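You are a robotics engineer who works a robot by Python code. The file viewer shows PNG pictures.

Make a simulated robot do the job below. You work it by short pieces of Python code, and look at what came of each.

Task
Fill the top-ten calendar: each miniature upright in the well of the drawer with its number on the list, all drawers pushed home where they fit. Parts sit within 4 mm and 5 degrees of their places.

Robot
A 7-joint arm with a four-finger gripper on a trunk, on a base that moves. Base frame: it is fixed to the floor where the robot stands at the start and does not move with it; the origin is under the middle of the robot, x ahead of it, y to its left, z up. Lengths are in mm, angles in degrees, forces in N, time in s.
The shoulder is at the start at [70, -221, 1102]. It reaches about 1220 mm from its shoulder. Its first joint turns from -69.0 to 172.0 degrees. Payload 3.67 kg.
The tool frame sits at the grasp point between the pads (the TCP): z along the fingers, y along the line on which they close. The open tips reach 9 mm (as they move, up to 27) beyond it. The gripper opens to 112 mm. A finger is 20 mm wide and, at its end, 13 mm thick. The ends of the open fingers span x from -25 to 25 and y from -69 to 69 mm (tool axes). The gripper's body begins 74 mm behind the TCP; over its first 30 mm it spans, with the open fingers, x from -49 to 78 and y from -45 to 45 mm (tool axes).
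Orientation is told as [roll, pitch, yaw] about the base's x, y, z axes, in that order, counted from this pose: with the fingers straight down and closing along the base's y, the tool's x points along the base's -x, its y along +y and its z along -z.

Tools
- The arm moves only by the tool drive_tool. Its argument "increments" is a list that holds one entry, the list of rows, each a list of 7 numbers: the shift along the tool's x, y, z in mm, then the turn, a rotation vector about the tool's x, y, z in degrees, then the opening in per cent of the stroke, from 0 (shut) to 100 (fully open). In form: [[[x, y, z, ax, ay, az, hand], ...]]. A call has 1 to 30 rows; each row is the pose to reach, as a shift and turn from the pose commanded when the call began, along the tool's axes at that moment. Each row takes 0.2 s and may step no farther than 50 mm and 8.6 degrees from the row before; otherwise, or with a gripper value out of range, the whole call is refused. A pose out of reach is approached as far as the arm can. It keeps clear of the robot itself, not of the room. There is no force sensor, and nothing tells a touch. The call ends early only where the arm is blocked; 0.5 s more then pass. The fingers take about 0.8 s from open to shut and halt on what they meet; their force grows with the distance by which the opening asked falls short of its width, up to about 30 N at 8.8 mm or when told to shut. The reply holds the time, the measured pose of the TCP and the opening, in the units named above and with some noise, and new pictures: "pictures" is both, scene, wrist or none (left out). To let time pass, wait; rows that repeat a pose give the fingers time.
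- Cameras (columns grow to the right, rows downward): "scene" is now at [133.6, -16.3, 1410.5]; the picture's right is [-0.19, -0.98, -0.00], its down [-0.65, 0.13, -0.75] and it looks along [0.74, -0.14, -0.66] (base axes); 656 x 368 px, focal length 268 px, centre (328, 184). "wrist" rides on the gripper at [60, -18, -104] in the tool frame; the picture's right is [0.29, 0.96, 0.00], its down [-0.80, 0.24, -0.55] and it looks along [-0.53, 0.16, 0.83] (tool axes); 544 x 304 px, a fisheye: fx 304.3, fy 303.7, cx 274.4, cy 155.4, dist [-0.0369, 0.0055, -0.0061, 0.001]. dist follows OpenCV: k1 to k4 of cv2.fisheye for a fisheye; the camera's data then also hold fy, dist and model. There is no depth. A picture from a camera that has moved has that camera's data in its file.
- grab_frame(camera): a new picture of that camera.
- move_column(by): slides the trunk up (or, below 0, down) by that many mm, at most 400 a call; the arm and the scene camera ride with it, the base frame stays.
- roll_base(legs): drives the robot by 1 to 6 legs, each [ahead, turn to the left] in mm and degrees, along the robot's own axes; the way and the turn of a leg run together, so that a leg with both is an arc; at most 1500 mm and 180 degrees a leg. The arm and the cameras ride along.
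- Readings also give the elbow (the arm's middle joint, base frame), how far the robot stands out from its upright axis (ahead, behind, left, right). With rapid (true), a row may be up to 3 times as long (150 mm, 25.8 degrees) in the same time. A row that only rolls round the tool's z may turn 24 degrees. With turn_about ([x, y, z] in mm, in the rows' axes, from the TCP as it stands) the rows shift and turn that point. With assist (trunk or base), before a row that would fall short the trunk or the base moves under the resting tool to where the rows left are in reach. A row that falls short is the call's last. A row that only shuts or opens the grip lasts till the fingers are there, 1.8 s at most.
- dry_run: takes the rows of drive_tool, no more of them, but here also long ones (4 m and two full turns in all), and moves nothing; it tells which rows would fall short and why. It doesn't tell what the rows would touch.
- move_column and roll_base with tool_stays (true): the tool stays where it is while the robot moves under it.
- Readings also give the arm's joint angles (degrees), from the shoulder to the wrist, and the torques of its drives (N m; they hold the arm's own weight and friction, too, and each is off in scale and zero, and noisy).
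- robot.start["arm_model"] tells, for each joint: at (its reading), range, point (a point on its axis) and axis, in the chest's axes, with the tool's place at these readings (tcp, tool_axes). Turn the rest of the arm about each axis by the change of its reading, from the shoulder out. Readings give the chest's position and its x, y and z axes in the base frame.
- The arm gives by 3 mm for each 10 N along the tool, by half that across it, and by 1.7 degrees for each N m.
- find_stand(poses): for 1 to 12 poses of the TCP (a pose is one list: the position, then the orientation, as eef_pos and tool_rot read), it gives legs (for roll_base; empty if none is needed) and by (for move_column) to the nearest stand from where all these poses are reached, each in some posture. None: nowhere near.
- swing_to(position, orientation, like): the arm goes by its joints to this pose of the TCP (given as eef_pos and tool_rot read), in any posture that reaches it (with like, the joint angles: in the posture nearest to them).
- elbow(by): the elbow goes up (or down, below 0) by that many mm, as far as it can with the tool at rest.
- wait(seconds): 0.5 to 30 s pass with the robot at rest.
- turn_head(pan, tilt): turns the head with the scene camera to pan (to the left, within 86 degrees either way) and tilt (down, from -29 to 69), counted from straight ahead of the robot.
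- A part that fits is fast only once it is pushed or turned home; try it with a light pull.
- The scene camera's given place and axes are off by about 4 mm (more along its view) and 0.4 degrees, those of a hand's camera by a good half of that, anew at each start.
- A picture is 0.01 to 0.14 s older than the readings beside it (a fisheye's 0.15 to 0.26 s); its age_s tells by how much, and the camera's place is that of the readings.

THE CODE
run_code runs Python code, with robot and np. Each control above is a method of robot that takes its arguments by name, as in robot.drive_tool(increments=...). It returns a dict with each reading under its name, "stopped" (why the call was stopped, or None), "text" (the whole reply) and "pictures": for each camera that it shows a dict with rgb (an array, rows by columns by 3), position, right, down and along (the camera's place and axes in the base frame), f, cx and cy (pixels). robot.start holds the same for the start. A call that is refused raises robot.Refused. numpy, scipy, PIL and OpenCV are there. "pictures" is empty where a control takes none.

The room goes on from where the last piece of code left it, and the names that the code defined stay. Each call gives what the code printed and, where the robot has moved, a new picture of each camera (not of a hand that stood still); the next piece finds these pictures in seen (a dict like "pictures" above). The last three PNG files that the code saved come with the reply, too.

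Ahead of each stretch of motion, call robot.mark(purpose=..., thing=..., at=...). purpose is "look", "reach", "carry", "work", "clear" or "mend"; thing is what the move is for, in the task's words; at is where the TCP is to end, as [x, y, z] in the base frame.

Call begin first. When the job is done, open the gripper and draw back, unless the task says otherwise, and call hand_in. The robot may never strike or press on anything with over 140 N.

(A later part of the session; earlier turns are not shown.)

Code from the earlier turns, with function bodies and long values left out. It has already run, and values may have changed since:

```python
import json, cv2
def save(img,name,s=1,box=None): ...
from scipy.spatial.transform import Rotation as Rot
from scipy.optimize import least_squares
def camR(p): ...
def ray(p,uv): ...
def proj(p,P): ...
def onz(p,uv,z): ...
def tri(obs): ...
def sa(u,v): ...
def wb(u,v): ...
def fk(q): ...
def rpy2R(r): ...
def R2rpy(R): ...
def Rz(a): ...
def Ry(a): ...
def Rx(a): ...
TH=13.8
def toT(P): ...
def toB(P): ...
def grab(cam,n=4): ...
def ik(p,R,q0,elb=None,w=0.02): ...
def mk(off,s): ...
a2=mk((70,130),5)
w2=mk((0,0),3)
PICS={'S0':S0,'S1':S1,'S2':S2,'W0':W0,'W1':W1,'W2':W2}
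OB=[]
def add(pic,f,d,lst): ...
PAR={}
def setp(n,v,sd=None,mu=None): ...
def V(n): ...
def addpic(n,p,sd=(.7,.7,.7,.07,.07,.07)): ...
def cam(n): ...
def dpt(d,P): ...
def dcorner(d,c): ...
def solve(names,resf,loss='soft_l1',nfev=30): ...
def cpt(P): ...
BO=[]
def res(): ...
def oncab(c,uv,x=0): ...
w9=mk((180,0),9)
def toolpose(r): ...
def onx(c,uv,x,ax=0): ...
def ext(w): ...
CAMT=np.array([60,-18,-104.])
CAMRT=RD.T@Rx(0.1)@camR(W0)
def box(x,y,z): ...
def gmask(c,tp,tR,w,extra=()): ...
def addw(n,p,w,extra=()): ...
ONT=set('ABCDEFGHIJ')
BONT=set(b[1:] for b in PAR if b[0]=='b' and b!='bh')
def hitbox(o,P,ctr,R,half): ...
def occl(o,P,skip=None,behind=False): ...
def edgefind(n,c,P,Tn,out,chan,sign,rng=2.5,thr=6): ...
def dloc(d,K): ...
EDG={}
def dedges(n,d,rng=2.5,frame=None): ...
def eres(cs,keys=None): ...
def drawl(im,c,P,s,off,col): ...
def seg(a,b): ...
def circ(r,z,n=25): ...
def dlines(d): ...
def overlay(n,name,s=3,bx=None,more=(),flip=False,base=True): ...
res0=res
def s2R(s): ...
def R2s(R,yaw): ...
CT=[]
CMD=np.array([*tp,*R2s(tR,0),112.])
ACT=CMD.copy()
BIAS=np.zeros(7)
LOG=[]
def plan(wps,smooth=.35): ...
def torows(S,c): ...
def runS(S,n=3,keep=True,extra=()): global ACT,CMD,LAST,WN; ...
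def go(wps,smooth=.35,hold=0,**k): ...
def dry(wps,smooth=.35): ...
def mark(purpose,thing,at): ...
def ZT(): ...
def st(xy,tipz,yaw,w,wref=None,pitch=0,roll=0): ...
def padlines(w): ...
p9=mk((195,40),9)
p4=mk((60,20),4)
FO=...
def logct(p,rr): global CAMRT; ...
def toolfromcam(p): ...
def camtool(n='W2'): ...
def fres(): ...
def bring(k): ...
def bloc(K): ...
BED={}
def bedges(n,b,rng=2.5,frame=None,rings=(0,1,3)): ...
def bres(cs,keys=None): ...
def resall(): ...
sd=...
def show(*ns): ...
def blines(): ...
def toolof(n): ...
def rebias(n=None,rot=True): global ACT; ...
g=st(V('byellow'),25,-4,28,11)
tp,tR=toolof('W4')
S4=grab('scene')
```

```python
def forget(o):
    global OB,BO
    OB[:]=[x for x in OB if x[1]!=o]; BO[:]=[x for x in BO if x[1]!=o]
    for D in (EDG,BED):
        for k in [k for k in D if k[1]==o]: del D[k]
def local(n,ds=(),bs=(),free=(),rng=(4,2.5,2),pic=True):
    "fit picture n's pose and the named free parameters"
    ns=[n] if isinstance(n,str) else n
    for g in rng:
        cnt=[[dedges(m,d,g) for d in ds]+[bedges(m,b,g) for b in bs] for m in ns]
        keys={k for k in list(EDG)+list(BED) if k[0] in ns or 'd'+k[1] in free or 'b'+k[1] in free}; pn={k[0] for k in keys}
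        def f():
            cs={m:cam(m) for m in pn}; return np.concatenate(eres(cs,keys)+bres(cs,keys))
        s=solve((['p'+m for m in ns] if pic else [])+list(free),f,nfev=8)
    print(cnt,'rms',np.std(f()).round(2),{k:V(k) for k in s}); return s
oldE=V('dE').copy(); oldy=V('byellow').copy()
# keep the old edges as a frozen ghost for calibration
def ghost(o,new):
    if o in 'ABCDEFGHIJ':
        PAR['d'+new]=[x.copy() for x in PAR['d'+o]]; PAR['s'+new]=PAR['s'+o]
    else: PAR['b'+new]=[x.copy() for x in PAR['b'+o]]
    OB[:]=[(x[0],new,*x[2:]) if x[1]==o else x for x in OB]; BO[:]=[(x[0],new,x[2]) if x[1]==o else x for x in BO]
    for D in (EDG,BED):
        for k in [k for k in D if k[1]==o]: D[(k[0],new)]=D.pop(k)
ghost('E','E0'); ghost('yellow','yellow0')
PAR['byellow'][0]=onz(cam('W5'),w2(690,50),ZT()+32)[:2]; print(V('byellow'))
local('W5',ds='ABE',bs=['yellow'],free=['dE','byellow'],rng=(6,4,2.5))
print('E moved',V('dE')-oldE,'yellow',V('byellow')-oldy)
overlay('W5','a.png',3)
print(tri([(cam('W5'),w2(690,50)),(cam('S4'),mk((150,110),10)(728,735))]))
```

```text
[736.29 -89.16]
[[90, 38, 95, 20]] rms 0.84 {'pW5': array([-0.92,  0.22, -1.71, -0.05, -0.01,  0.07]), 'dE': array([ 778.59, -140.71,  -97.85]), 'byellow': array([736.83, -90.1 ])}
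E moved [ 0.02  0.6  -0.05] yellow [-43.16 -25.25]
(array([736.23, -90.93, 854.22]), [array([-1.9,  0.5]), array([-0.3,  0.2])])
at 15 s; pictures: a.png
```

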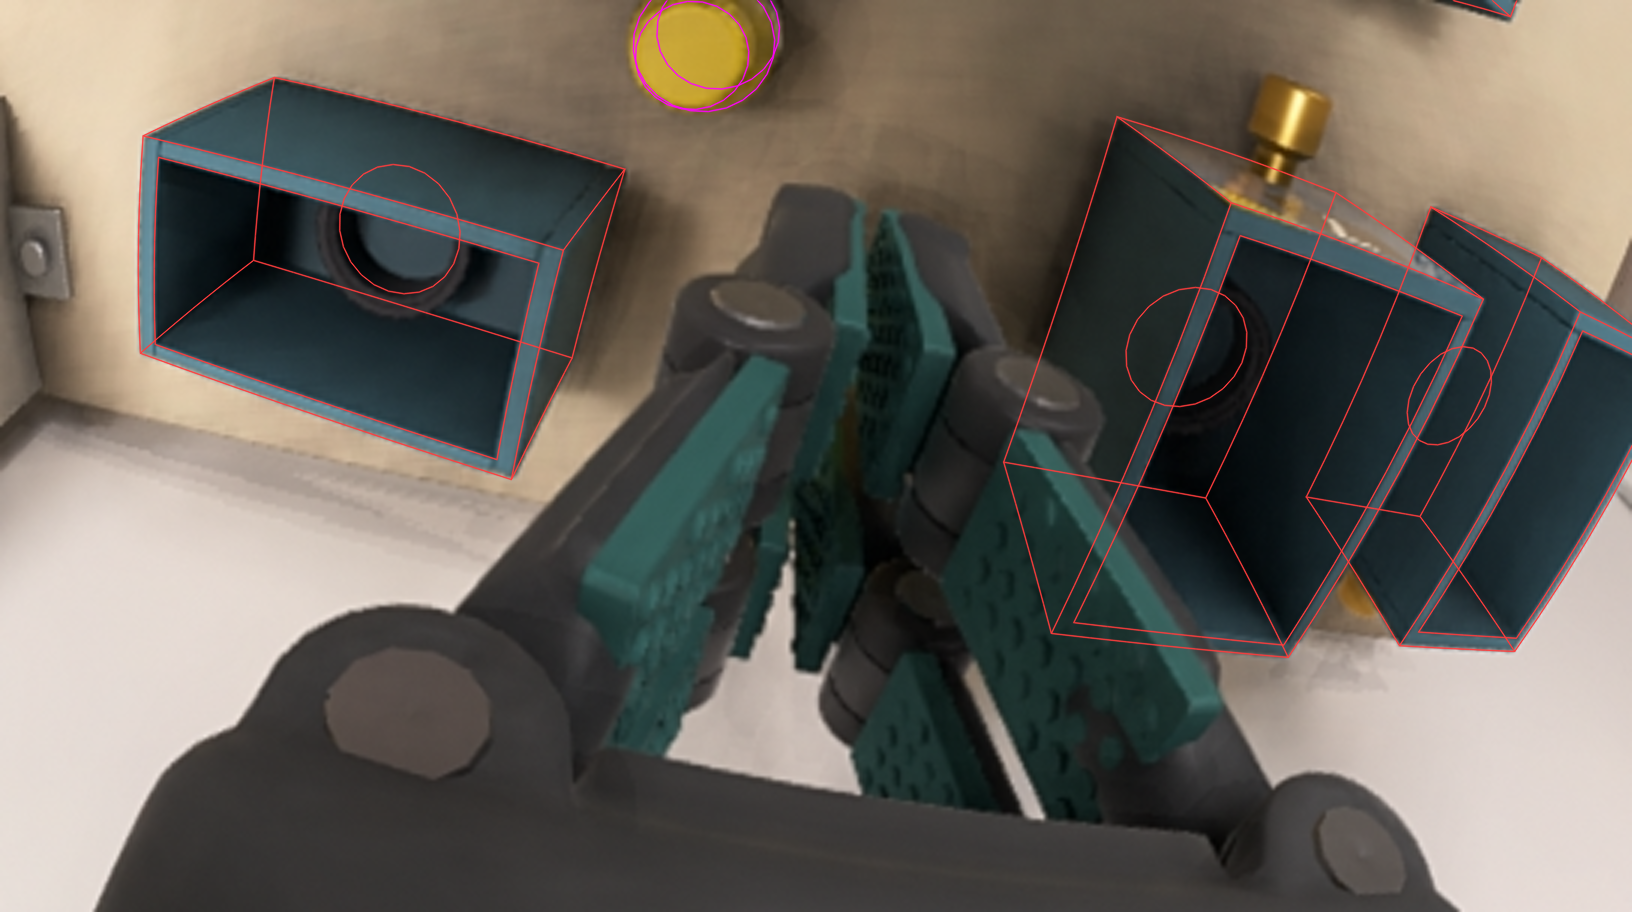

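```python
PAR['dE'][0]=oldE.copy()
OB[:]=[(x[0],'E',*x[2:]) if x[1]=='E0' else x for x in OB]
for k in [k for k in EDG if k[1]=='E0']: EDG[(k[0],'E')]=EDG.pop(k)
del PAR['dE0'],PAR['sE0']
for n in PICS:
    if n[0]=='W': PAR['p'+n][2][:]=[1,1,1,.1,.1,.1]
for n in ('W4','W5'): [dedges(n,d,3.5) for d in 'ABE']
sd=solve(list(PAR),resall,nfev=5)
for n in ('W3','W4','W5'): [dedges(n,d,2) for d in 'ABE']
bedges('W5','yellow',2.5)
sd=solve(list(PAR),resall,nfev=5)
show('mS','mW','camt','pad','zt','L','wall','bs','bh','byellow','byellow0','dD','dB','dE','pW0','pW1','pW2','pW3','pW4','pW5','sE','sB')
for i,n in enumerate(('W3','W4','W5')): print(n,toolof(n)[0]-LOG[i][0][:3],toT(LOG[i][2]['eef_pos'])-LOG[i][0][:3],R2s(toolof(n)[1],0)-LOG[i][0][3:6])
c=camtool(); p5=mk((130,0),5)
for uv in [(655,310),(632,360),(620,400),(575,452)]: print([onx(c,p5(*uv),x) for x in (23,15)])
p8=mk((190,30),8)
for uv in [(335,187),(310,230),(300,275),(250,335),(195,395)]: print([onx(c,p8(*uv),x) for x in (23,15)])
# knob and well
c=cam('W5'); x,y,a=V('dB')
for z in (12,15,18): print(z,[((onz(c,p5(*u),ZT()+z)-[x,y,ZT()])@Rz(a))[:2] for u in [(1462,125),(1570,165),(1432,205),(1540,255),(1455,275),(1505,290)]])
print(tri([(cam('W5'),p5(1505,195)),(cam('W2'),w9(1133,880)),(cam('S2'),a2(522,352))])[0]-[x,y,ZT()])
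save(PICS['W5']['rgb'],'a.png',12,(90,50,180,120))
```

```text
mS [-4.76 -0.33  1.18 -0.19 -0.21 -0.27] [1.16 1.22 1.24 0.09 0.09 0.08]
mW [-0.47 -1.62  0.2  -0.28 -0.22 -0.1 ] [0.43 0.5  0.67 0.06 0.07 0.08]
camt [  60.05  -17.4  -103.16] [0.4 0.4 0.4]
pad [ 0.38 -0.06  0.22] [0.13 0.49 0.09]
zt [819.75] [1.]
L [73.85] [0.16]
wall [2.91 3.8 ] [0.03 0.05]
bs [10.68 18.66  7.73] [0.13 0.93 0.2 ]
bh [32.05] [0.52]
byellow [737.06 -90.54] [0.68 0.62]
byellow0 [780.48 -64.7 ] [0.72 0.61]
dD [ 675.37 -105.15  212.99] [0.64 0.6  0.17]
dB [771.03   5.31 181.7 ] [0.67 0.61 0.13]
dE [ 779.19 -141.33  -97.78] [0.7  0.64 0.11]
pW0 [ 0.39 -0.38 -0.43  0.06 -0.01  0.  ] [0.61 0.7  0.7  0.07 0.06 0.05]
pW1 [ 0.4   0.03 -0.05  0.04 -0.   -0.03] [0.58 0.67 0.61 0.07 0.06 0.05]
pW2 [ 0.9  -0.03  0.55 -0.13  0.02 -0.07] [0.5  0.52 0.44 0.07 0.06 0.05]
pW3 [-0.66 -0.22  1.33  0.03  0.06 -0.04] [0.48 0.48 0.48 0.07 0.06 0.05]
pW4 [-0.63  0.26 -0.67  0.   -0.06  0.03] [0.47 0.48 0.52 0.07 0.06 0.04]
pW5 [-0.94  0.13 -0.88 -0.03 -0.05  0.03] [0.47 0.48 0.52 0.07 0.06 0.04]
sE [39.77 41.63] [0.11 0.18]
sB [49.21 50.36] [0.13 0.19]
W3 [ 1.89 -1.85 -1.5 ] [ 1.92 -1.51 -0.35] [0.17 0.15 0.01]
W4 [ 0.79  0.65 -1.56] [ 0.52  0.97 -1.95] [0.28 0.25 0.01]
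W5 [ 0.95  0.52 -1.45] [ 0.79  1.21 -1.95] [0.28 0.27 0.07]
[array([ 23.  , -13.52,  28.37]), array([ 15.  , -12.54,  55.76])]
[array([ 23.  , -14.69,  12.84]), array([ 15.  , -13.95,  36.98])]
[array([ 23.  , -15.01,   3.03]), array([ 15.  , -14.33,  25.11])]
[array([ 23.  , -17.27,  -8.98]), array([ 15.  , -17.07,  10.57])]
[array([ 23.  , -27.14,  30.12]), array([ 15.  , -29.01,  57.88])]
[array([ 23.  , -27.22,  20.94]), array([ 15.  , -29.12,  46.77])]
[array([ 23.  , -26.58,  13.13]), array([ 15.  , -28.34,  37.33])]
[array([ 23.  , -27.4 ,   2.84]), array([ 15.  , -29.33,  24.87])]
[array([ 23.  , -28.31,  -6.06]), array([ 15.  , -30.43,  14.11])]
12 [array([53.97,  5.09]), array([54.48, -8.83]), array([44.74,  5.63]), array([43.86, -8.8 ]), array([38.45,  0.42]), array([38.81, -6.04])]
15 [array([54.01,  6.68]), array([54.51, -6.95]), array([44.98,  7.21]), array([44.12, -6.92]), array([38.82,  2.11]), array([39.17, -4.22])]
18 [array([54.05,  8.27]), array([54.54, -5.06]), array([45.21,  8.79]), array([44.37, -5.04]), array([39.19,  3.8 ]), array([39.53, -2.39])]
[-49.77  -2.49  18.16]
at 15 s; pictures: a.png
```

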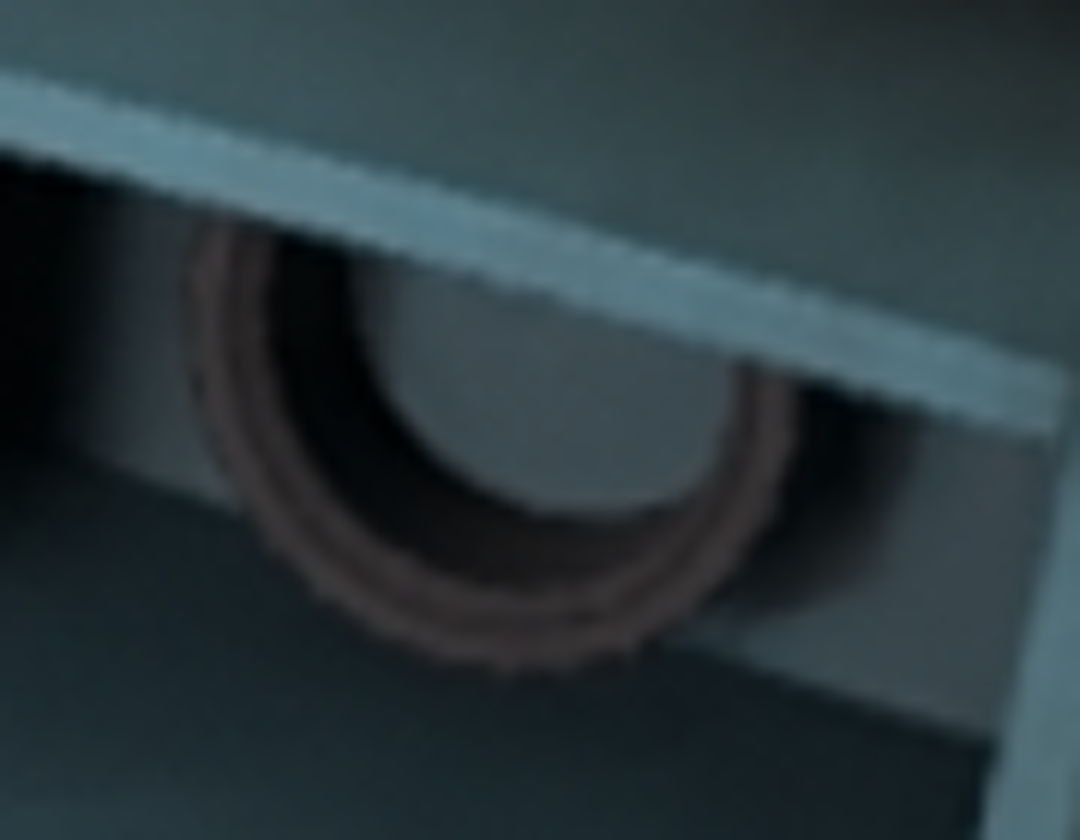

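```python
q12=mk((90,50),12); c=cam('W5'); x,y,a=V('dE')
def rad(pts,z): return np.array([((onz(c,q12(*u),ZT()+z)-[x,y,ZT()])@Rz(a))[:2] for u in pts])
def cfit(P):
    s=least_squares(lambda p:np.linalg.norm(P-p[:2],axis=1)-p[2],[0,0,12]); return s.x
for nm,pts,zs in [('in top',[(272,250),(275,370),(340,500),(430,570),(530,592),(640,565),(715,480),(738,380)],(10,13,16)),('out top',[(190,280),(205,420),(290,565),(400,640),(520,670),(650,640),(750,540),(800,410)],(10,13,16)),('floor',[(350,280),(380,385),(450,470),(550,513),(650,510)],(2,3,5))]:
    for z in zs: print(nm,z,cfit(rad(pts,z)))
def virt(s):
    t=camtool(); R=s2R(s); Rc=R@camR(t); t.update(position=s[:3]+R@t['position'],right=Rc[:,0],down=Rc[:,1],along=Rc[:,2]); return t
def label(d): w,h=V('s'+d); return dpt(d,[[37,a,h-b] for a,b in ((-10,3),(10,3),(10,16),(-10,16))])
def seelabel(s,d):
    c=virt(s); uv=proj(c,label(d)); m=gmask(c,s[:3],s2R(s),s[6]); n=Rz(V('d'+d)[2])[:,0]
    if (c['position']-label(d)[0])@n<0 or (uv<3).any() or (uv>[540,300]).any(): return 0
    if m[uv[:,1].astype(int),uv[:,0].astype(int)].any() or occl(c['position'],label(d),d).any(): return 0
    return cv2.contourArea(uv.astype(np.float32))
best=[]
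for yaw in (70,90,105,120,135,150):
  for X in (680,700,720,740):
    for Y in (-180,-210,-240,-270,-300):
      for z in (65,90,120):
        s=st([X,Y],z,yaw,28); e,f=seelabel(s,'E'),seelabel(s,'F')
        if min(e,f)>0: best.append((round(min(e,f)),round(e),round(f),yaw,X,Y,z,virt(s)['position'].round()))
best.sort(key=lambda t:-t[0])
for b in best[:25]: print(b)
print(cv2.contourArea(proj(cam('W2'),label('B')).astype(np.float32)),cv2.contourArea(proj(cam('S2'),label('B')).astype(np.float32)))
```

```text
in top 10 [ 0.1   0.8  12.34]
in top 13 [-1.06 -0.68 12.09]
in top 16 [-2.22 -2.15 11.83]
out top 10 [ 0.87  1.35 15.99]
out top 13 [-0.31 -0.13 15.66]
out top 16 [-1.49 -1.61 15.32]
floor 2 [ 0.17  0.94 11.86]
floor 3 [-0.2   0.47 11.78]
floor 5 [-0.93 -0.46 11.62]
(329, 340, 329, 135, 720, -240, 65, array([ 776., -270., 1014.]))
(293, 293, 367, 150, 740, -240, 65, array([ 802., -255., 1014.]))
(275, 275, 323, 105, 720, -180, 65, array([ 753., -234., 1014.]))
(247, 271, 247, 105, 700, -180, 65, array([ 733., -234., 1014.]))
(239, 352, 239, 120, 700, -240, 65, array([ 746., -284., 1014.]))
(236, 243, 236, 135, 720, -240, 90, array([ 776., -270., 1039.]))
(219, 331, 219, 105, 700, -210, 65, array([ 733., -264., 1014.]))
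(206, 206, 272, 150, 740, -240, 90, array([ 802., -255., 1039.]))
(198, 312, 198, 120, 680, -210, 65, array([ 726., -254., 1014.]))
(190, 226, 190, 120, 700, -210, 90, array([ 746., -254., 1039.]))
(187, 187, 218, 105, 720, -180, 90, array([ 753., -234., 1039.]))
(165, 279, 165, 90, 700, -180, 65, array([ 718., -241., 1014.]))
(163, 168, 163, 135, 720, -240, 120, array([ 776., -270., 1069.]))
(162, 187, 162, 105, 700, -180, 90, array([ 733., -234., 1039.]))
(147, 238, 147, 105, 700, -210, 90, array([ 733., -264., 1039.]))
(142, 258, 142, 105, 680, -180, 65, array([ 713., -234., 1014.]))
(140, 140, 193, 150, 740, -240, 120, array([ 802., -255., 1069.]))
(131, 222, 131, 120, 680, -210, 90, array([ 726., -254., 1039.]))
(126, 154, 126, 120, 700, -210, 120, array([ 746., -254., 1069.]))
(125, 260, 125, 105, 700, -240, 90, array([ 733., -294., 1039.]))
(124, 124, 144, 105, 720, -180, 120, array([ 753., -234., 1069.]))
(113, 136, 113, 90, 720, -180, 120, array([ 738., -241., 1069.]))
(107, 197, 107, 90, 700, -180, 90, array([ 718., -241., 1039.]))
(105, 126, 105, 105, 700, -180, 120, array([ 733., -234., 1069.]))
(97, 165, 97, 105, 700, -210, 120, array([ 733., -264., 1069.]))
115.0148017964093 59.11336438008584
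at 15 s; pictures: none, as the robot has not moved
```

```python
def sdbox(P,ctr,R,half):
    q=np.abs((P-ctr)@R)-half; return np.linalg.norm(np.maximum(q,0),axis=1)+np.minimum(q.max(1),0)
def sdcyl(P,xy,r,z0,z1):
    q=np.stack([np.linalg.norm(P[:,:2]-xy,axis=1)-r,np.abs(P[:,2]-(z0+z1)/2)-(z1-z0)/2],1); return np.linalg.norm(np.maximum(q,0),axis=1)+np.minimum(q.max(1),0)
def grid(x,y,z,st=3.):
    g=[np.linspace(a[0],a[1],max(2,int(abs(a[1]-a[0])/st)+2)) for a in (x,y,z)]; P=np.stack(np.meshgrid(*g,indexing='ij'),-1)
    m=np.ones(P.shape[:3],bool); m[1:-1,1:-1,1:-1]=False; return P[m]
BODY=np.vstack([grid((-49,45),(-50,50),(-140,-74),10),grid((45,80),(-36,25),(-125,-74),8),grid((-40,40),(-40,40),(-190,-140),15),grid((-48,48),(-48,48),(-270,-190),20)])
def gpts(w):
    e=ext(w); F=[]
    for s in (1,-1):
        for xs in ((5.2,25),(-25,-5.2)):
            p=grid(xs,(0,1),(e-40,e),2.5); t=13+np.clip((e-p[:,2]-10)/39,0,1)*7; p[:,1]=s*(w/2+p[:,1]*t); F.append(p)
        F.append(grid((-27,27),(s*(w/2+3),s*(w/2+22.5)),(e-58,e-40),6))
    return np.vstack(F)
INS={}
WD=dict(A=39.4,B=49.3,C=54.3,D=59.3,E=39.4,F=44.3,G=44.3,H=54.3,I=59.3,J=49.3)
def clear(S,held=None,skip=(),verbose=True):
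    S=np.atleast_2d(S)
    if len(S)>1: S=np.concatenate([np.linspace(a,b,3,endpoint=False) for a,b in zip(S[:-1],S[1:])]+[S[-1:]])
    out={}; z=ZT()
    for i,s in enumerate(S):
        s=s+BIAS; G=np.vstack([gpts(s[6]),BODY]+([held] if held is not None else [])); P=G@s2R(s).T+s[:3]; D={}
        for d in ONT:
            if d in skip or np.linalg.norm(V('d'+d)[:2]-s[:2])>170: continue
            w,h=V('s'+d); R=Rz(V('d'+d)[2]); Q=P[P[:,2]<z+90]
            if len(Q):
                o=sdbox(Q,dpt(d,[0,0,h/2]),R,np.array([37,w/2,h/2])); inn=sdbox(Q,dpt(d,[-.4,0,102.5]),R,np.array([33.6,w/2-2.8,100]))
                D[d]=min(np.maximum(o,-inn).min(),sdbox(Q,dpt(d,[46,0,15]),R,np.array([9,7,7.])).min())
        for b in BONT:
            if b not in skip and np.linalg.norm(V('b'+b)-s[:2])<150: D[b]=min(sdcyl(P,V('b'+b),10.8,z,z+21).min(),sdcyl(P,V('b'+b),7.7,z,z+32).min())
        if 'cab' not in skip: D['cab']=sdbox(P,cpt(V('cs')*[.5,-.5,.5]),Rz(V('cab')[2]),V('cs')/2).min()
        for d,c in INS.items():
            if d not in skip: D['knob'+d]=sdbox(P,c,np.eye(3),np.array([9,7,7.])).min()
        D['wall']=853-P[:,0].max(); D['pic']=sdbox(P,np.array([850,-418,1175.]),np.eye(3),np.array([8,230,140.])).min(); D['table']=P[:,2].min()-z
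        for k,v in D.items():
            if v<out.get(k,(25,))[0]: out[k]=(round(float(v),1),i//3)
    if verbose: print('clearance',out)
    return out
rebias('W5',)
BIAS[:3]=[1.2,-.5,-1.3]
a=ACT.copy(); a[2]+=45; a[6]=10
wp=[(a,130),(st([700,-225],80,115,30),200)]
S=plan(wp); clear(S); dry(wp)
print(seelabel(wp[-1][0],'E'),seelabel(wp[-1][0],'F'))
mark('look','numbers of the two drawers that face away, on the way to the Neroli',wp[-1][0])
go(wp)
overlay(WN,'a.png',3); save(PICS[WN]['rgb'][::-1,::-1],'b.png',3)
```

```text
bias [ 0.95  0.52 -1.45  0.28  0.27  0.07]
clearance {'E': (24.0, 0), 'yellow': (14.1, 0), 'wall': (20.7, 0), 'cab': (9.9, 14)}
18 rows
every row is in reach
282.7650886030315 192.60054255020805
W6 t 19.1 rows 18 act [ 701.85 -222.65  926.88  114.73   -0.26   -0.08   29.2 ] act-cmd [ 3.05  1.85 -1.17  0.01  0.01 -0.01 -0.8 ] 
  q [142.6, 28.9, 61.7, 118.8, -48.4, -72.9, -44.3] elbow [ 517. -651. 1268.] trunk 902.8
at 19 s; pictures: scene, wrist, a.png, b.png
```

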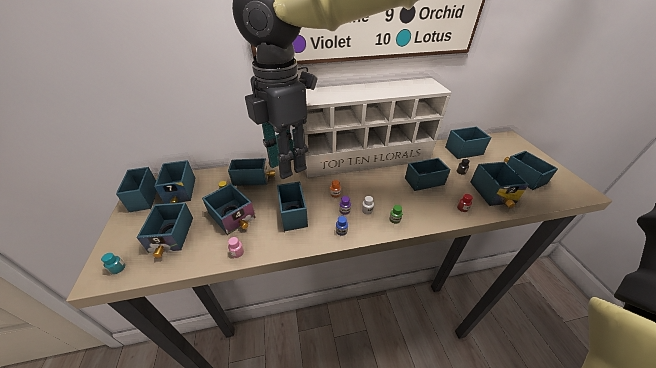

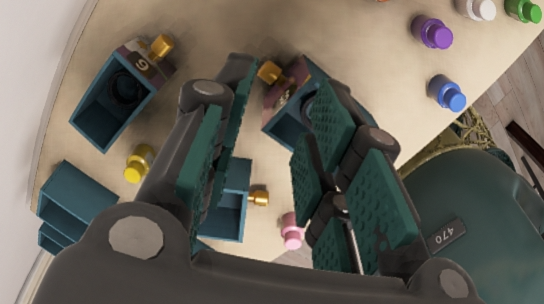

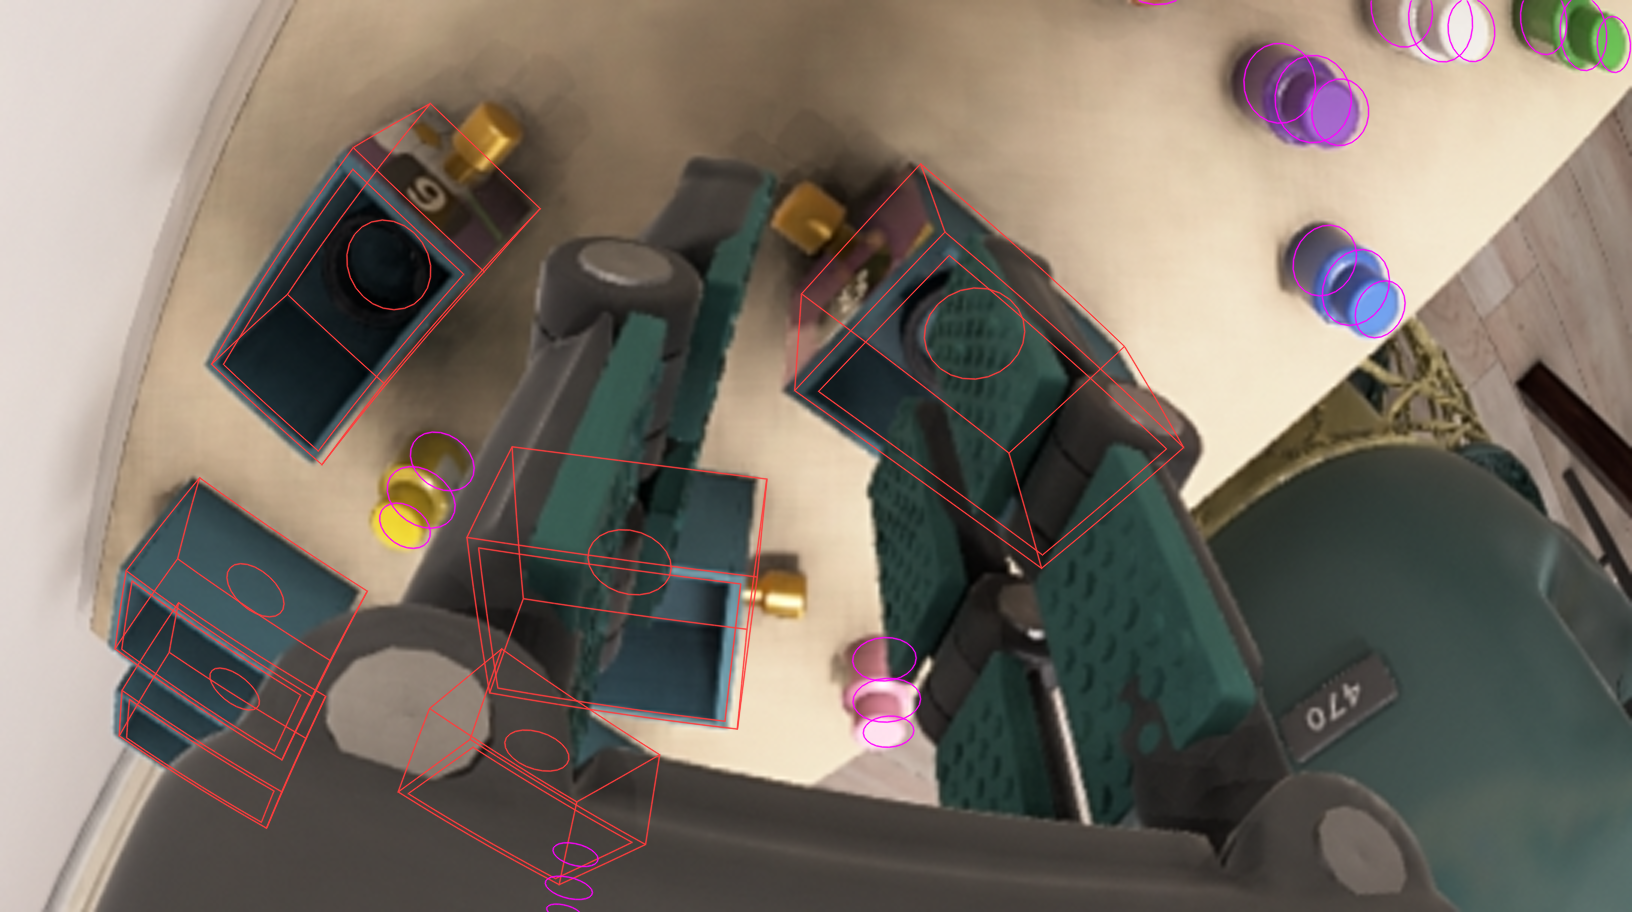

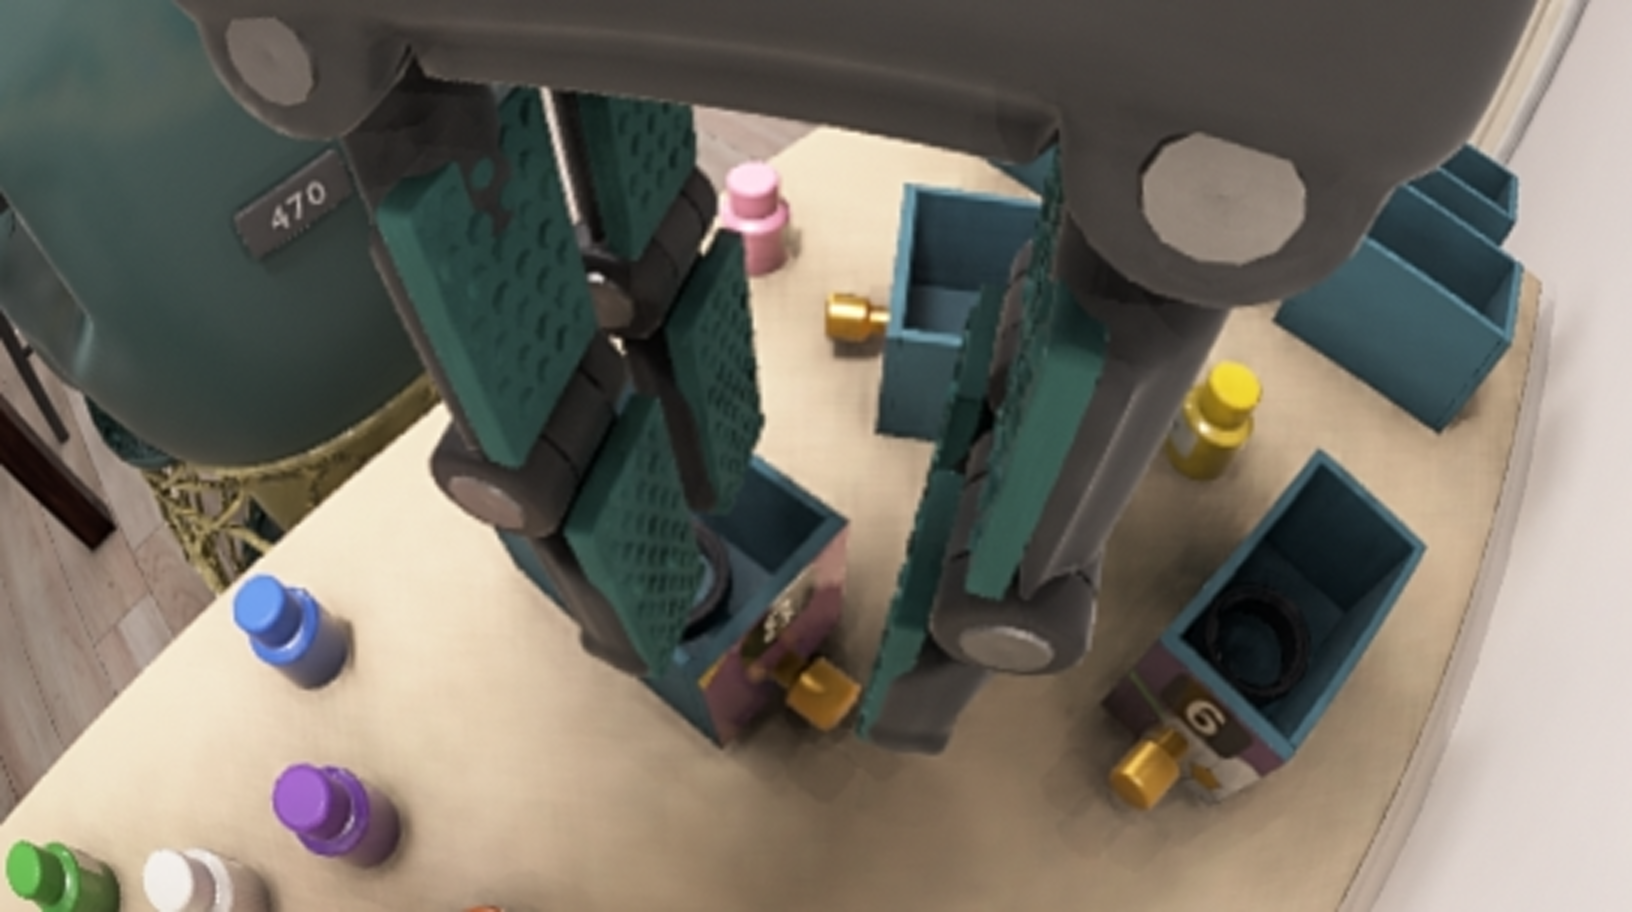

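```python
local(WN,ds='ABDEF',rng=(5,3,2))
for b in ('violet','blue','pink','yellow','white','green'): bedges(WN,b,4)
S5=grab('scene'); addpic('S5',S5)
sd=solve(list(PAR),resall,nfev=4)
for d in 'ABDEF': dedges(WN,d,2)
for b in ('violet','blue','pink','yellow','white','green'): bedges(WN,b,2)
sd=solve(list(PAR),resall,nfev=4)
show('mS','mW','camt','zt','bs','bh','byellow','borange','bviolet','bblue','dD','dB','dE','dF','pW6')
def front(n,d,s=8):
    w,h=V('s'+d); c=cam(n); u,v=np.meshgrid(np.arange(-32,32,1/s),np.arange(52,-2,-1/s))
    uv=proj(c,dpt(d,np.stack([37+0*u,u,v],-1).reshape(-1,3))).reshape(*u.shape,2).astype(np.float32)
    im=cv2.remap(c['rgb'],uv[...,0],uv[...,1],cv2.INTER_CUBIC); return (255*(im/255.)**.7).astype(np.uint8)
save(np.vstack([np.hstack([front(WN,'E'),front(WN,'F'),front('S2','I')]),np.hstack([front('S2','C'),front('S2','D'),front('W2','B')])]),'a.png')
overlay(WN,'b.png',3)
```

```text
[[0, 16, 22, 78, 19]] rms 0.58 {'pW6': array([ 2.02, -0.09, -0.17, -0.02,  0.15, -0.06])}
mS [-5.58 -0.88  2.01 -0.22 -0.26 -0.29] [1.01 1.15 1.17 0.09 0.09 0.08]
mW [ 0.11 -1.22  0.58 -0.25 -0.16 -0.13] [0.32 0.44 0.61 0.06 0.06 0.07]
camt [  60.26  -18.14 -103.18] [0.3  0.27 0.37]
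zt [819.72] [0.85]
bs [10.79 18.91  7.72] [0.09 0.56 0.12]
bh [32.78] [0.3]
byellow [737.38 -89.51] [0.38 0.37]
borange [ 693.73 -314.06] [0.5  0.61]
bviolet [ 643.99 -321.9 ] [0.52 0.51]
bblue [ 596.06 -303.61] [0.58 0.51]
dD [ 676.11 -104.12  213.1 ] [0.36 0.35 0.16]
dB [771.56   6.35 181.74] [0.41 0.42 0.13]
dE [ 779.65 -140.16  -97.77] [0.35 0.35 0.11]
dF [ 654.27 -221.34    1.8 ] [0.39 0.39 0.2 ]
pW6 [ 0.38  0.03 -0.02 -0.01  0.06 -0.05] [0.36 0.36 0.33 0.05 0.04 0.04]
at 19 s; pictures: a.png, b.png
```

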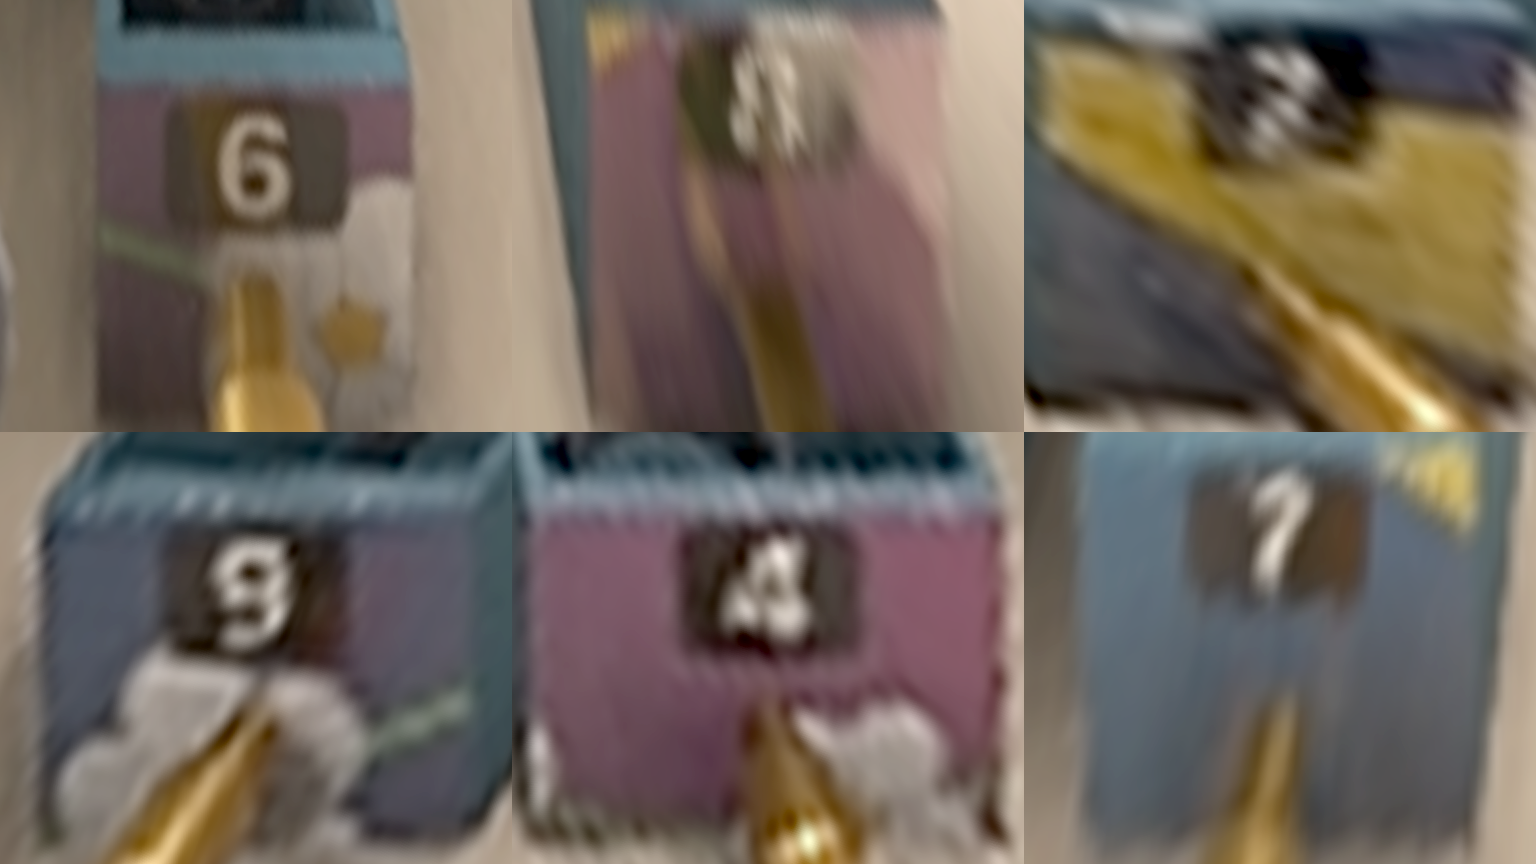

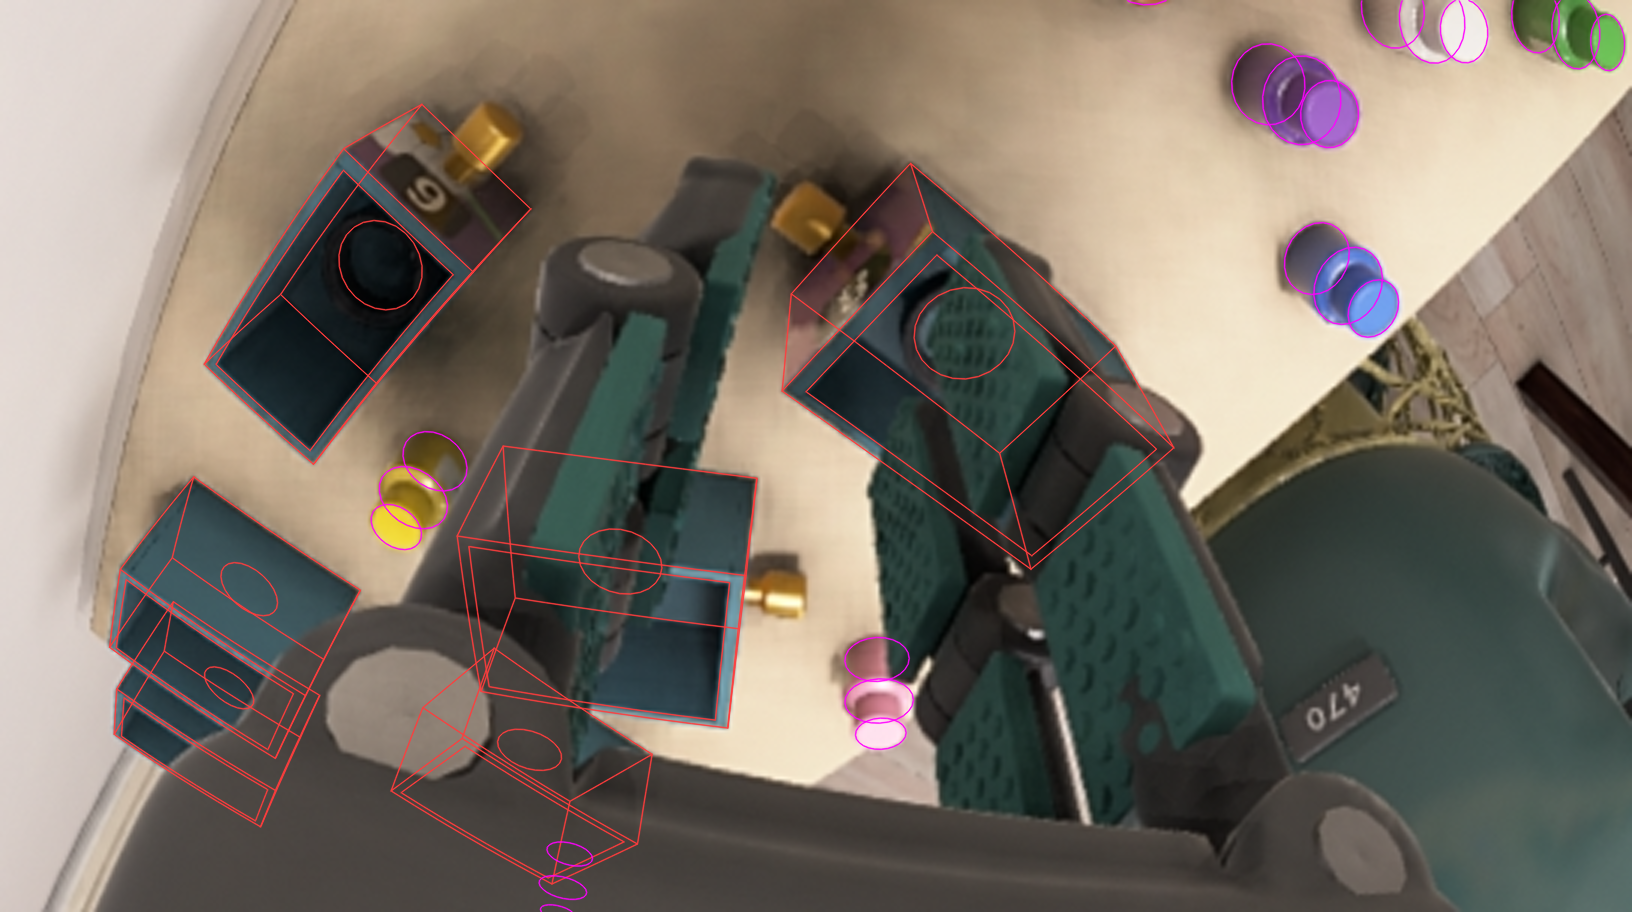

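```python
save(S5['rgb'],'b.png',8,(215,0,355,190))
def xdir(yaw): return (Rz(yaw)@[-1,0,0])[:2]
def ydir(yaw): return (Rz(yaw)@[0,1,0])[:2]
def bgrip(b,yaw,x0,tipz,w): return st(V('b'+b)-x0*xdir(yaw),tipz,yaw,w,15)
def longbias():
    A=np.array([(a-c)[:3] for c,a,r in LOG[-6:]]); BIAS[:3]=.5*A.mean(0)+.5*BIAS[:3]; BIAS[3:6]=[.1,0,0]
rebias(); BIAS[3:6]=[.1,0,0]
wp=[(bgrip('orange',91.7,21.5,70,30),150),(bgrip('orange',91.7,21.5,46,30),80)]
clear(plan(wp)); clear(bgrip('orange',91.7,21.5,25,30)-BIAS)
mark('reach','Neroli miniature (orange)',bgrip('orange',91.7,21.5,25,30))
go(wp)
def intool(n,P): tp,tR=toolof(n); return (np.asarray(P)-tp)@tR
def bchk(b,ds=(),bs=(),free=True):
    old=V('b'+b).copy()
    local(WN,ds=ds,bs=[b,*bs],free=['b'+b] if free and (ds or bs) else [],rng=(5,3,2))
    print(b,'moved',V('b'+b)-old,'cap top in tool',intool(WN,[*V('b'+b),ZT()+V('bh')[0]]),'tips z',toolof(WN)[0][2]-ext(15)-ZT())
bchk('orange',ds='EF',bs=['violet','blue'])
overlay(WN,'a.png',3)
```

```text
bias [ 1.9   1.42 -1.14  0.08  0.01  0.01]
clearance {'cab': (7.9, 1), 'F': (23.6, 2), 'orange': (15.3, 6), 'violet': (19.7, 6)}
clearance {'orange': (5.4, 0), 'violet': (11.8, 0), 'cab': (17.7, 0), 'table': (24.4, 0)}
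W7 t 21.3 rows 7 act [ 693.18 -292.55  892.46   91.72   -0.28    0.12   29.2 ] act-cmd [ 1.98  1.43 -0.81  0.12 -0.28  0.12 -0.8 ] 
  q [146.7, 34.5, 53.1, 124.6, -50.3, -69.3, -25.8] elbow [ 483. -703. 1261.] trunk 901.1
[[0, 16, 36, 41, 47]] rms 0.74 {'pW7': array([ 0.13,  0.49,  0.6 , -0.03,  0.01, -0.04]), 'borange': array([ 693.84, -314.51])}
orange moved [ 0.11 -0.45] cap top in tool [22.89 -0.45 39.65] tips z 46.13826201456004
at 21 s; pictures: scene, wrist, b.png, a.png
```

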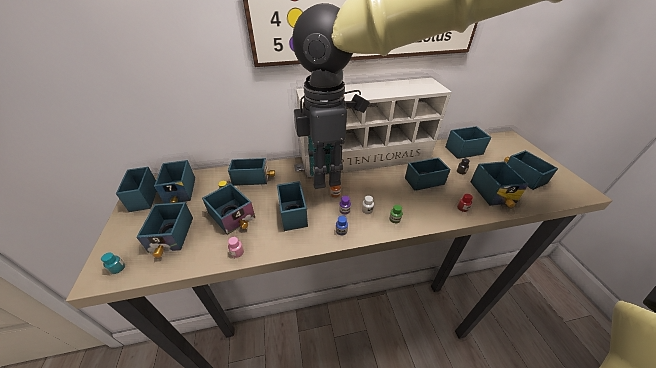

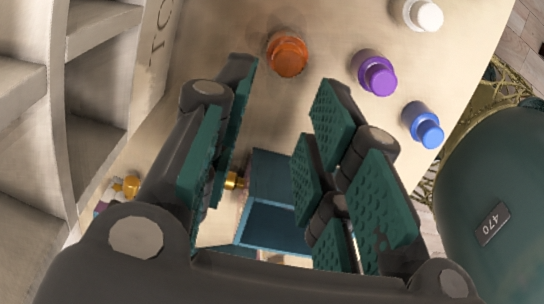

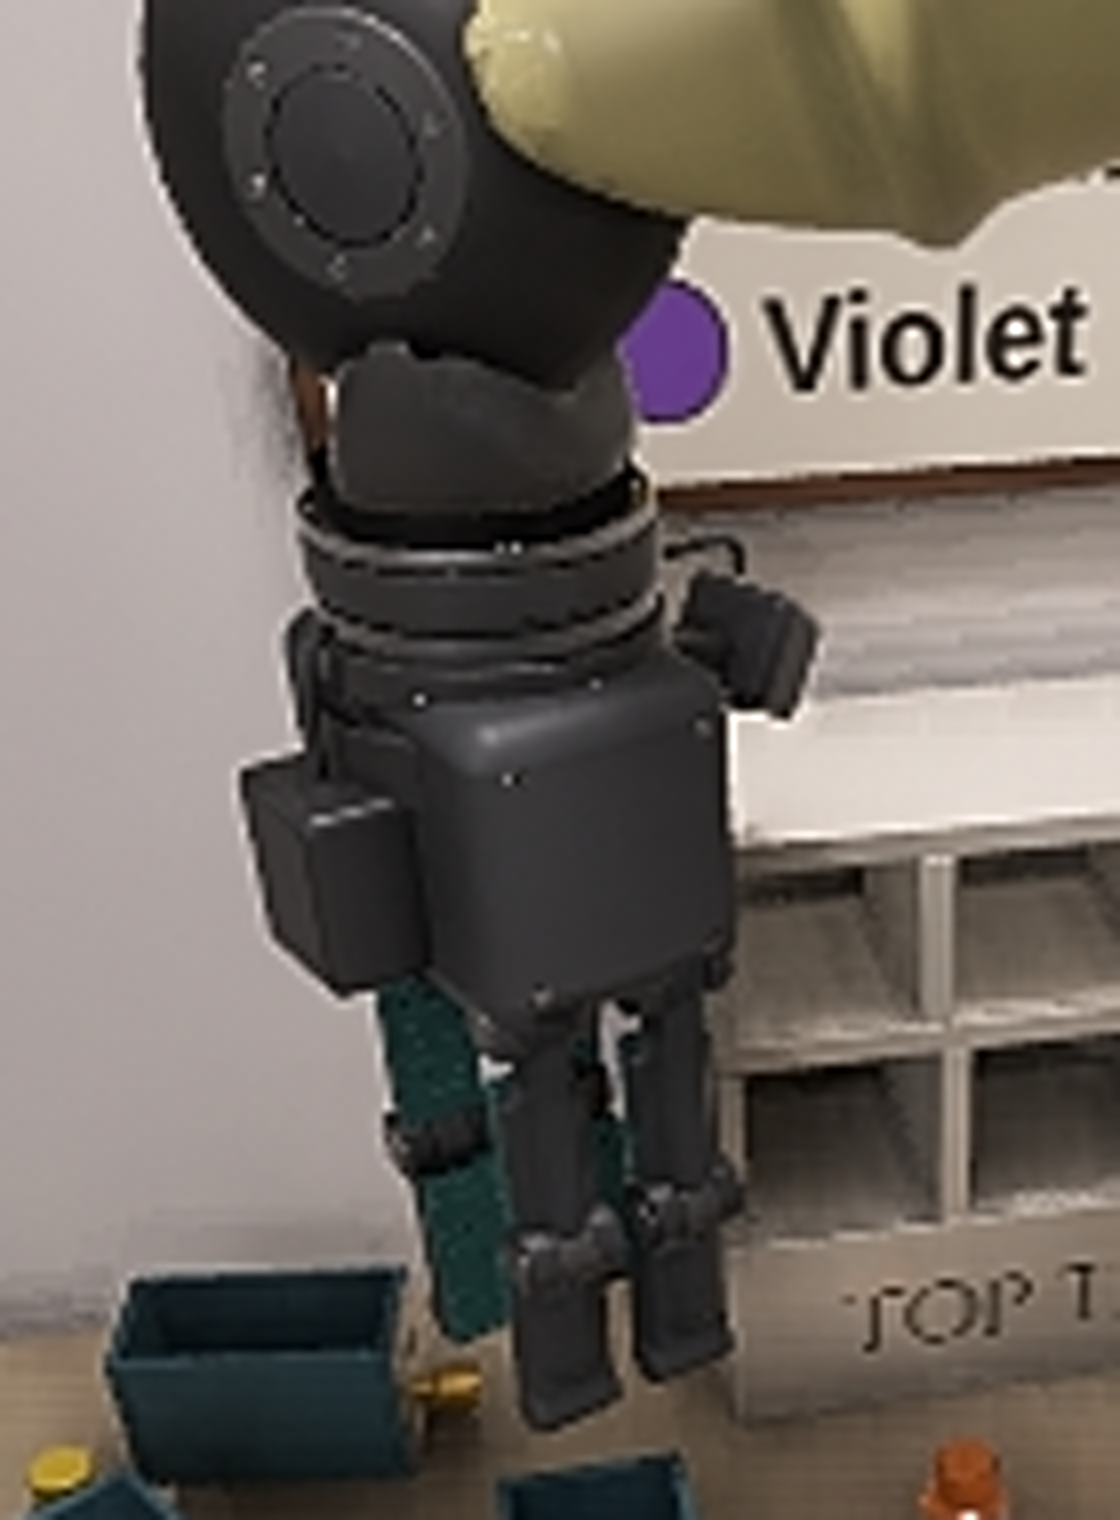

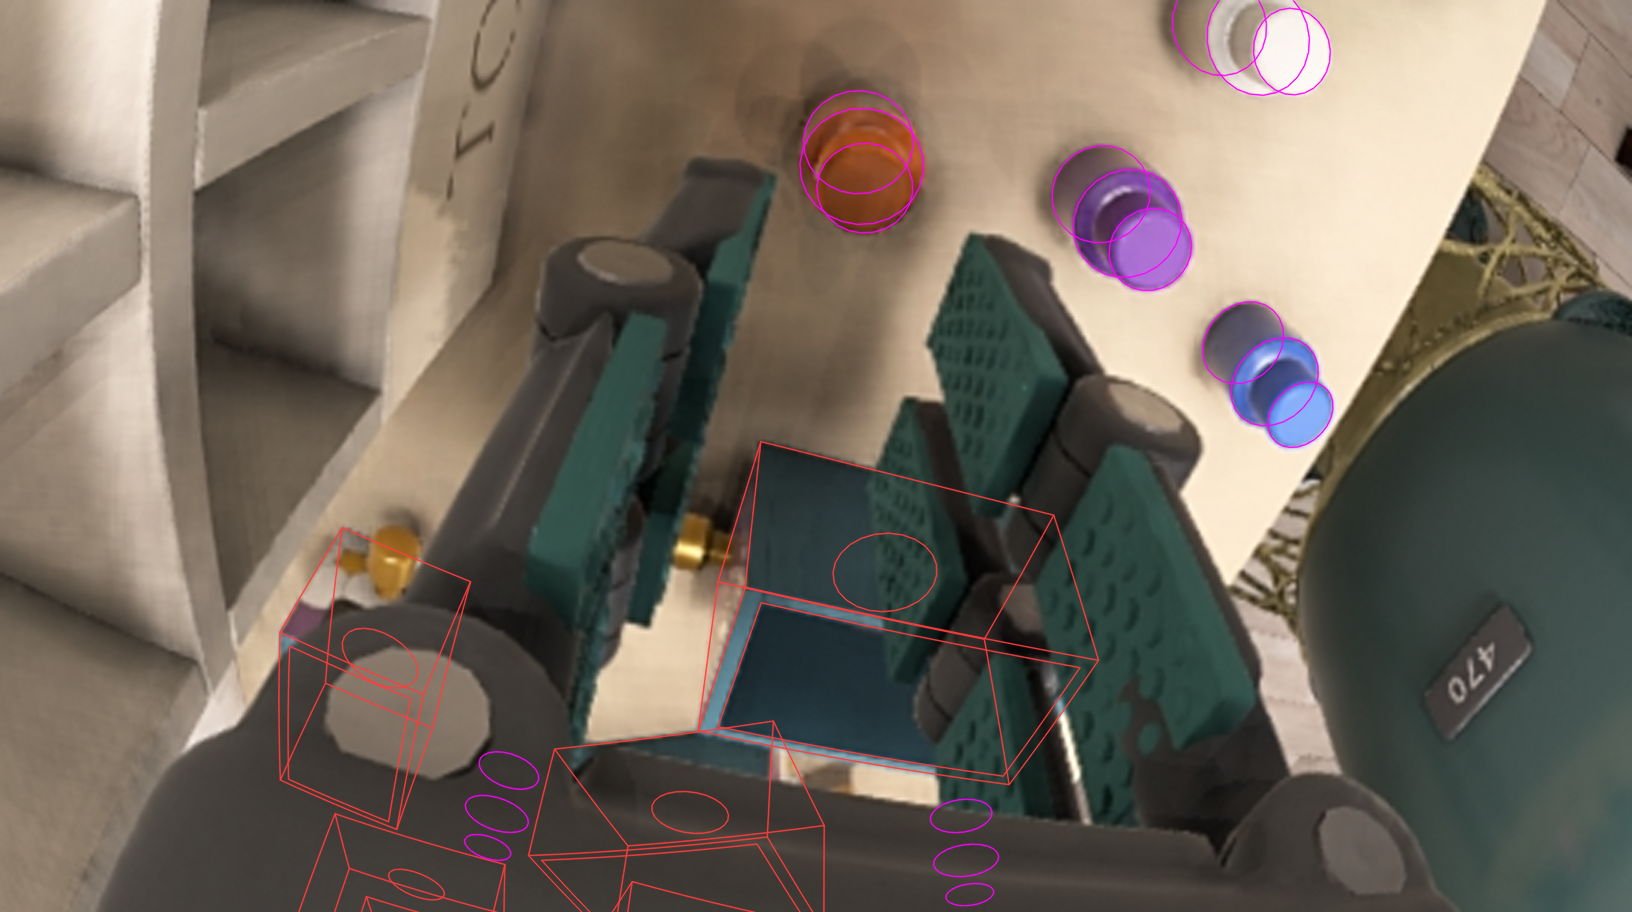

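```python
rebias()
g=bgrip('orange',91.7,21.3,25.5,30)
go([(g,45)])
bchk('orange',ds='F',bs=['violet','blue','white'])
overlay(WN,'a.png',3)
```

```text
bias [ 1.58  2.14 -1.    0.16 -0.31  0.12]
W8 t 22.7 rows 5 act [ 691.46 -293.32  872.6    91.75    0.24   -0.22   29.2 ] act-cmd [-0.16  2.03 -0.03  0.21 -0.07 -0.1  -0.8 ] 
  q [146.0, 33.7, 51.8, 125.8, -52.1, -67.2, -24.7] elbow [ 488. -697. 1261.] trunk 901.1
[[4, 38, 40, 47, 27]] rms 0.76 {'pW8': array([-0.87,  0.86,  0.61, -0.02, -0.03,  0.01]), 'borange': array([ 693.81, -314.53])}
orange moved [-0.03 -0.02] cap top in tool [22.49 -1.06 20.18] tips z 26.454827183656334
at 23 s; pictures: scene, wrist, a.png
```

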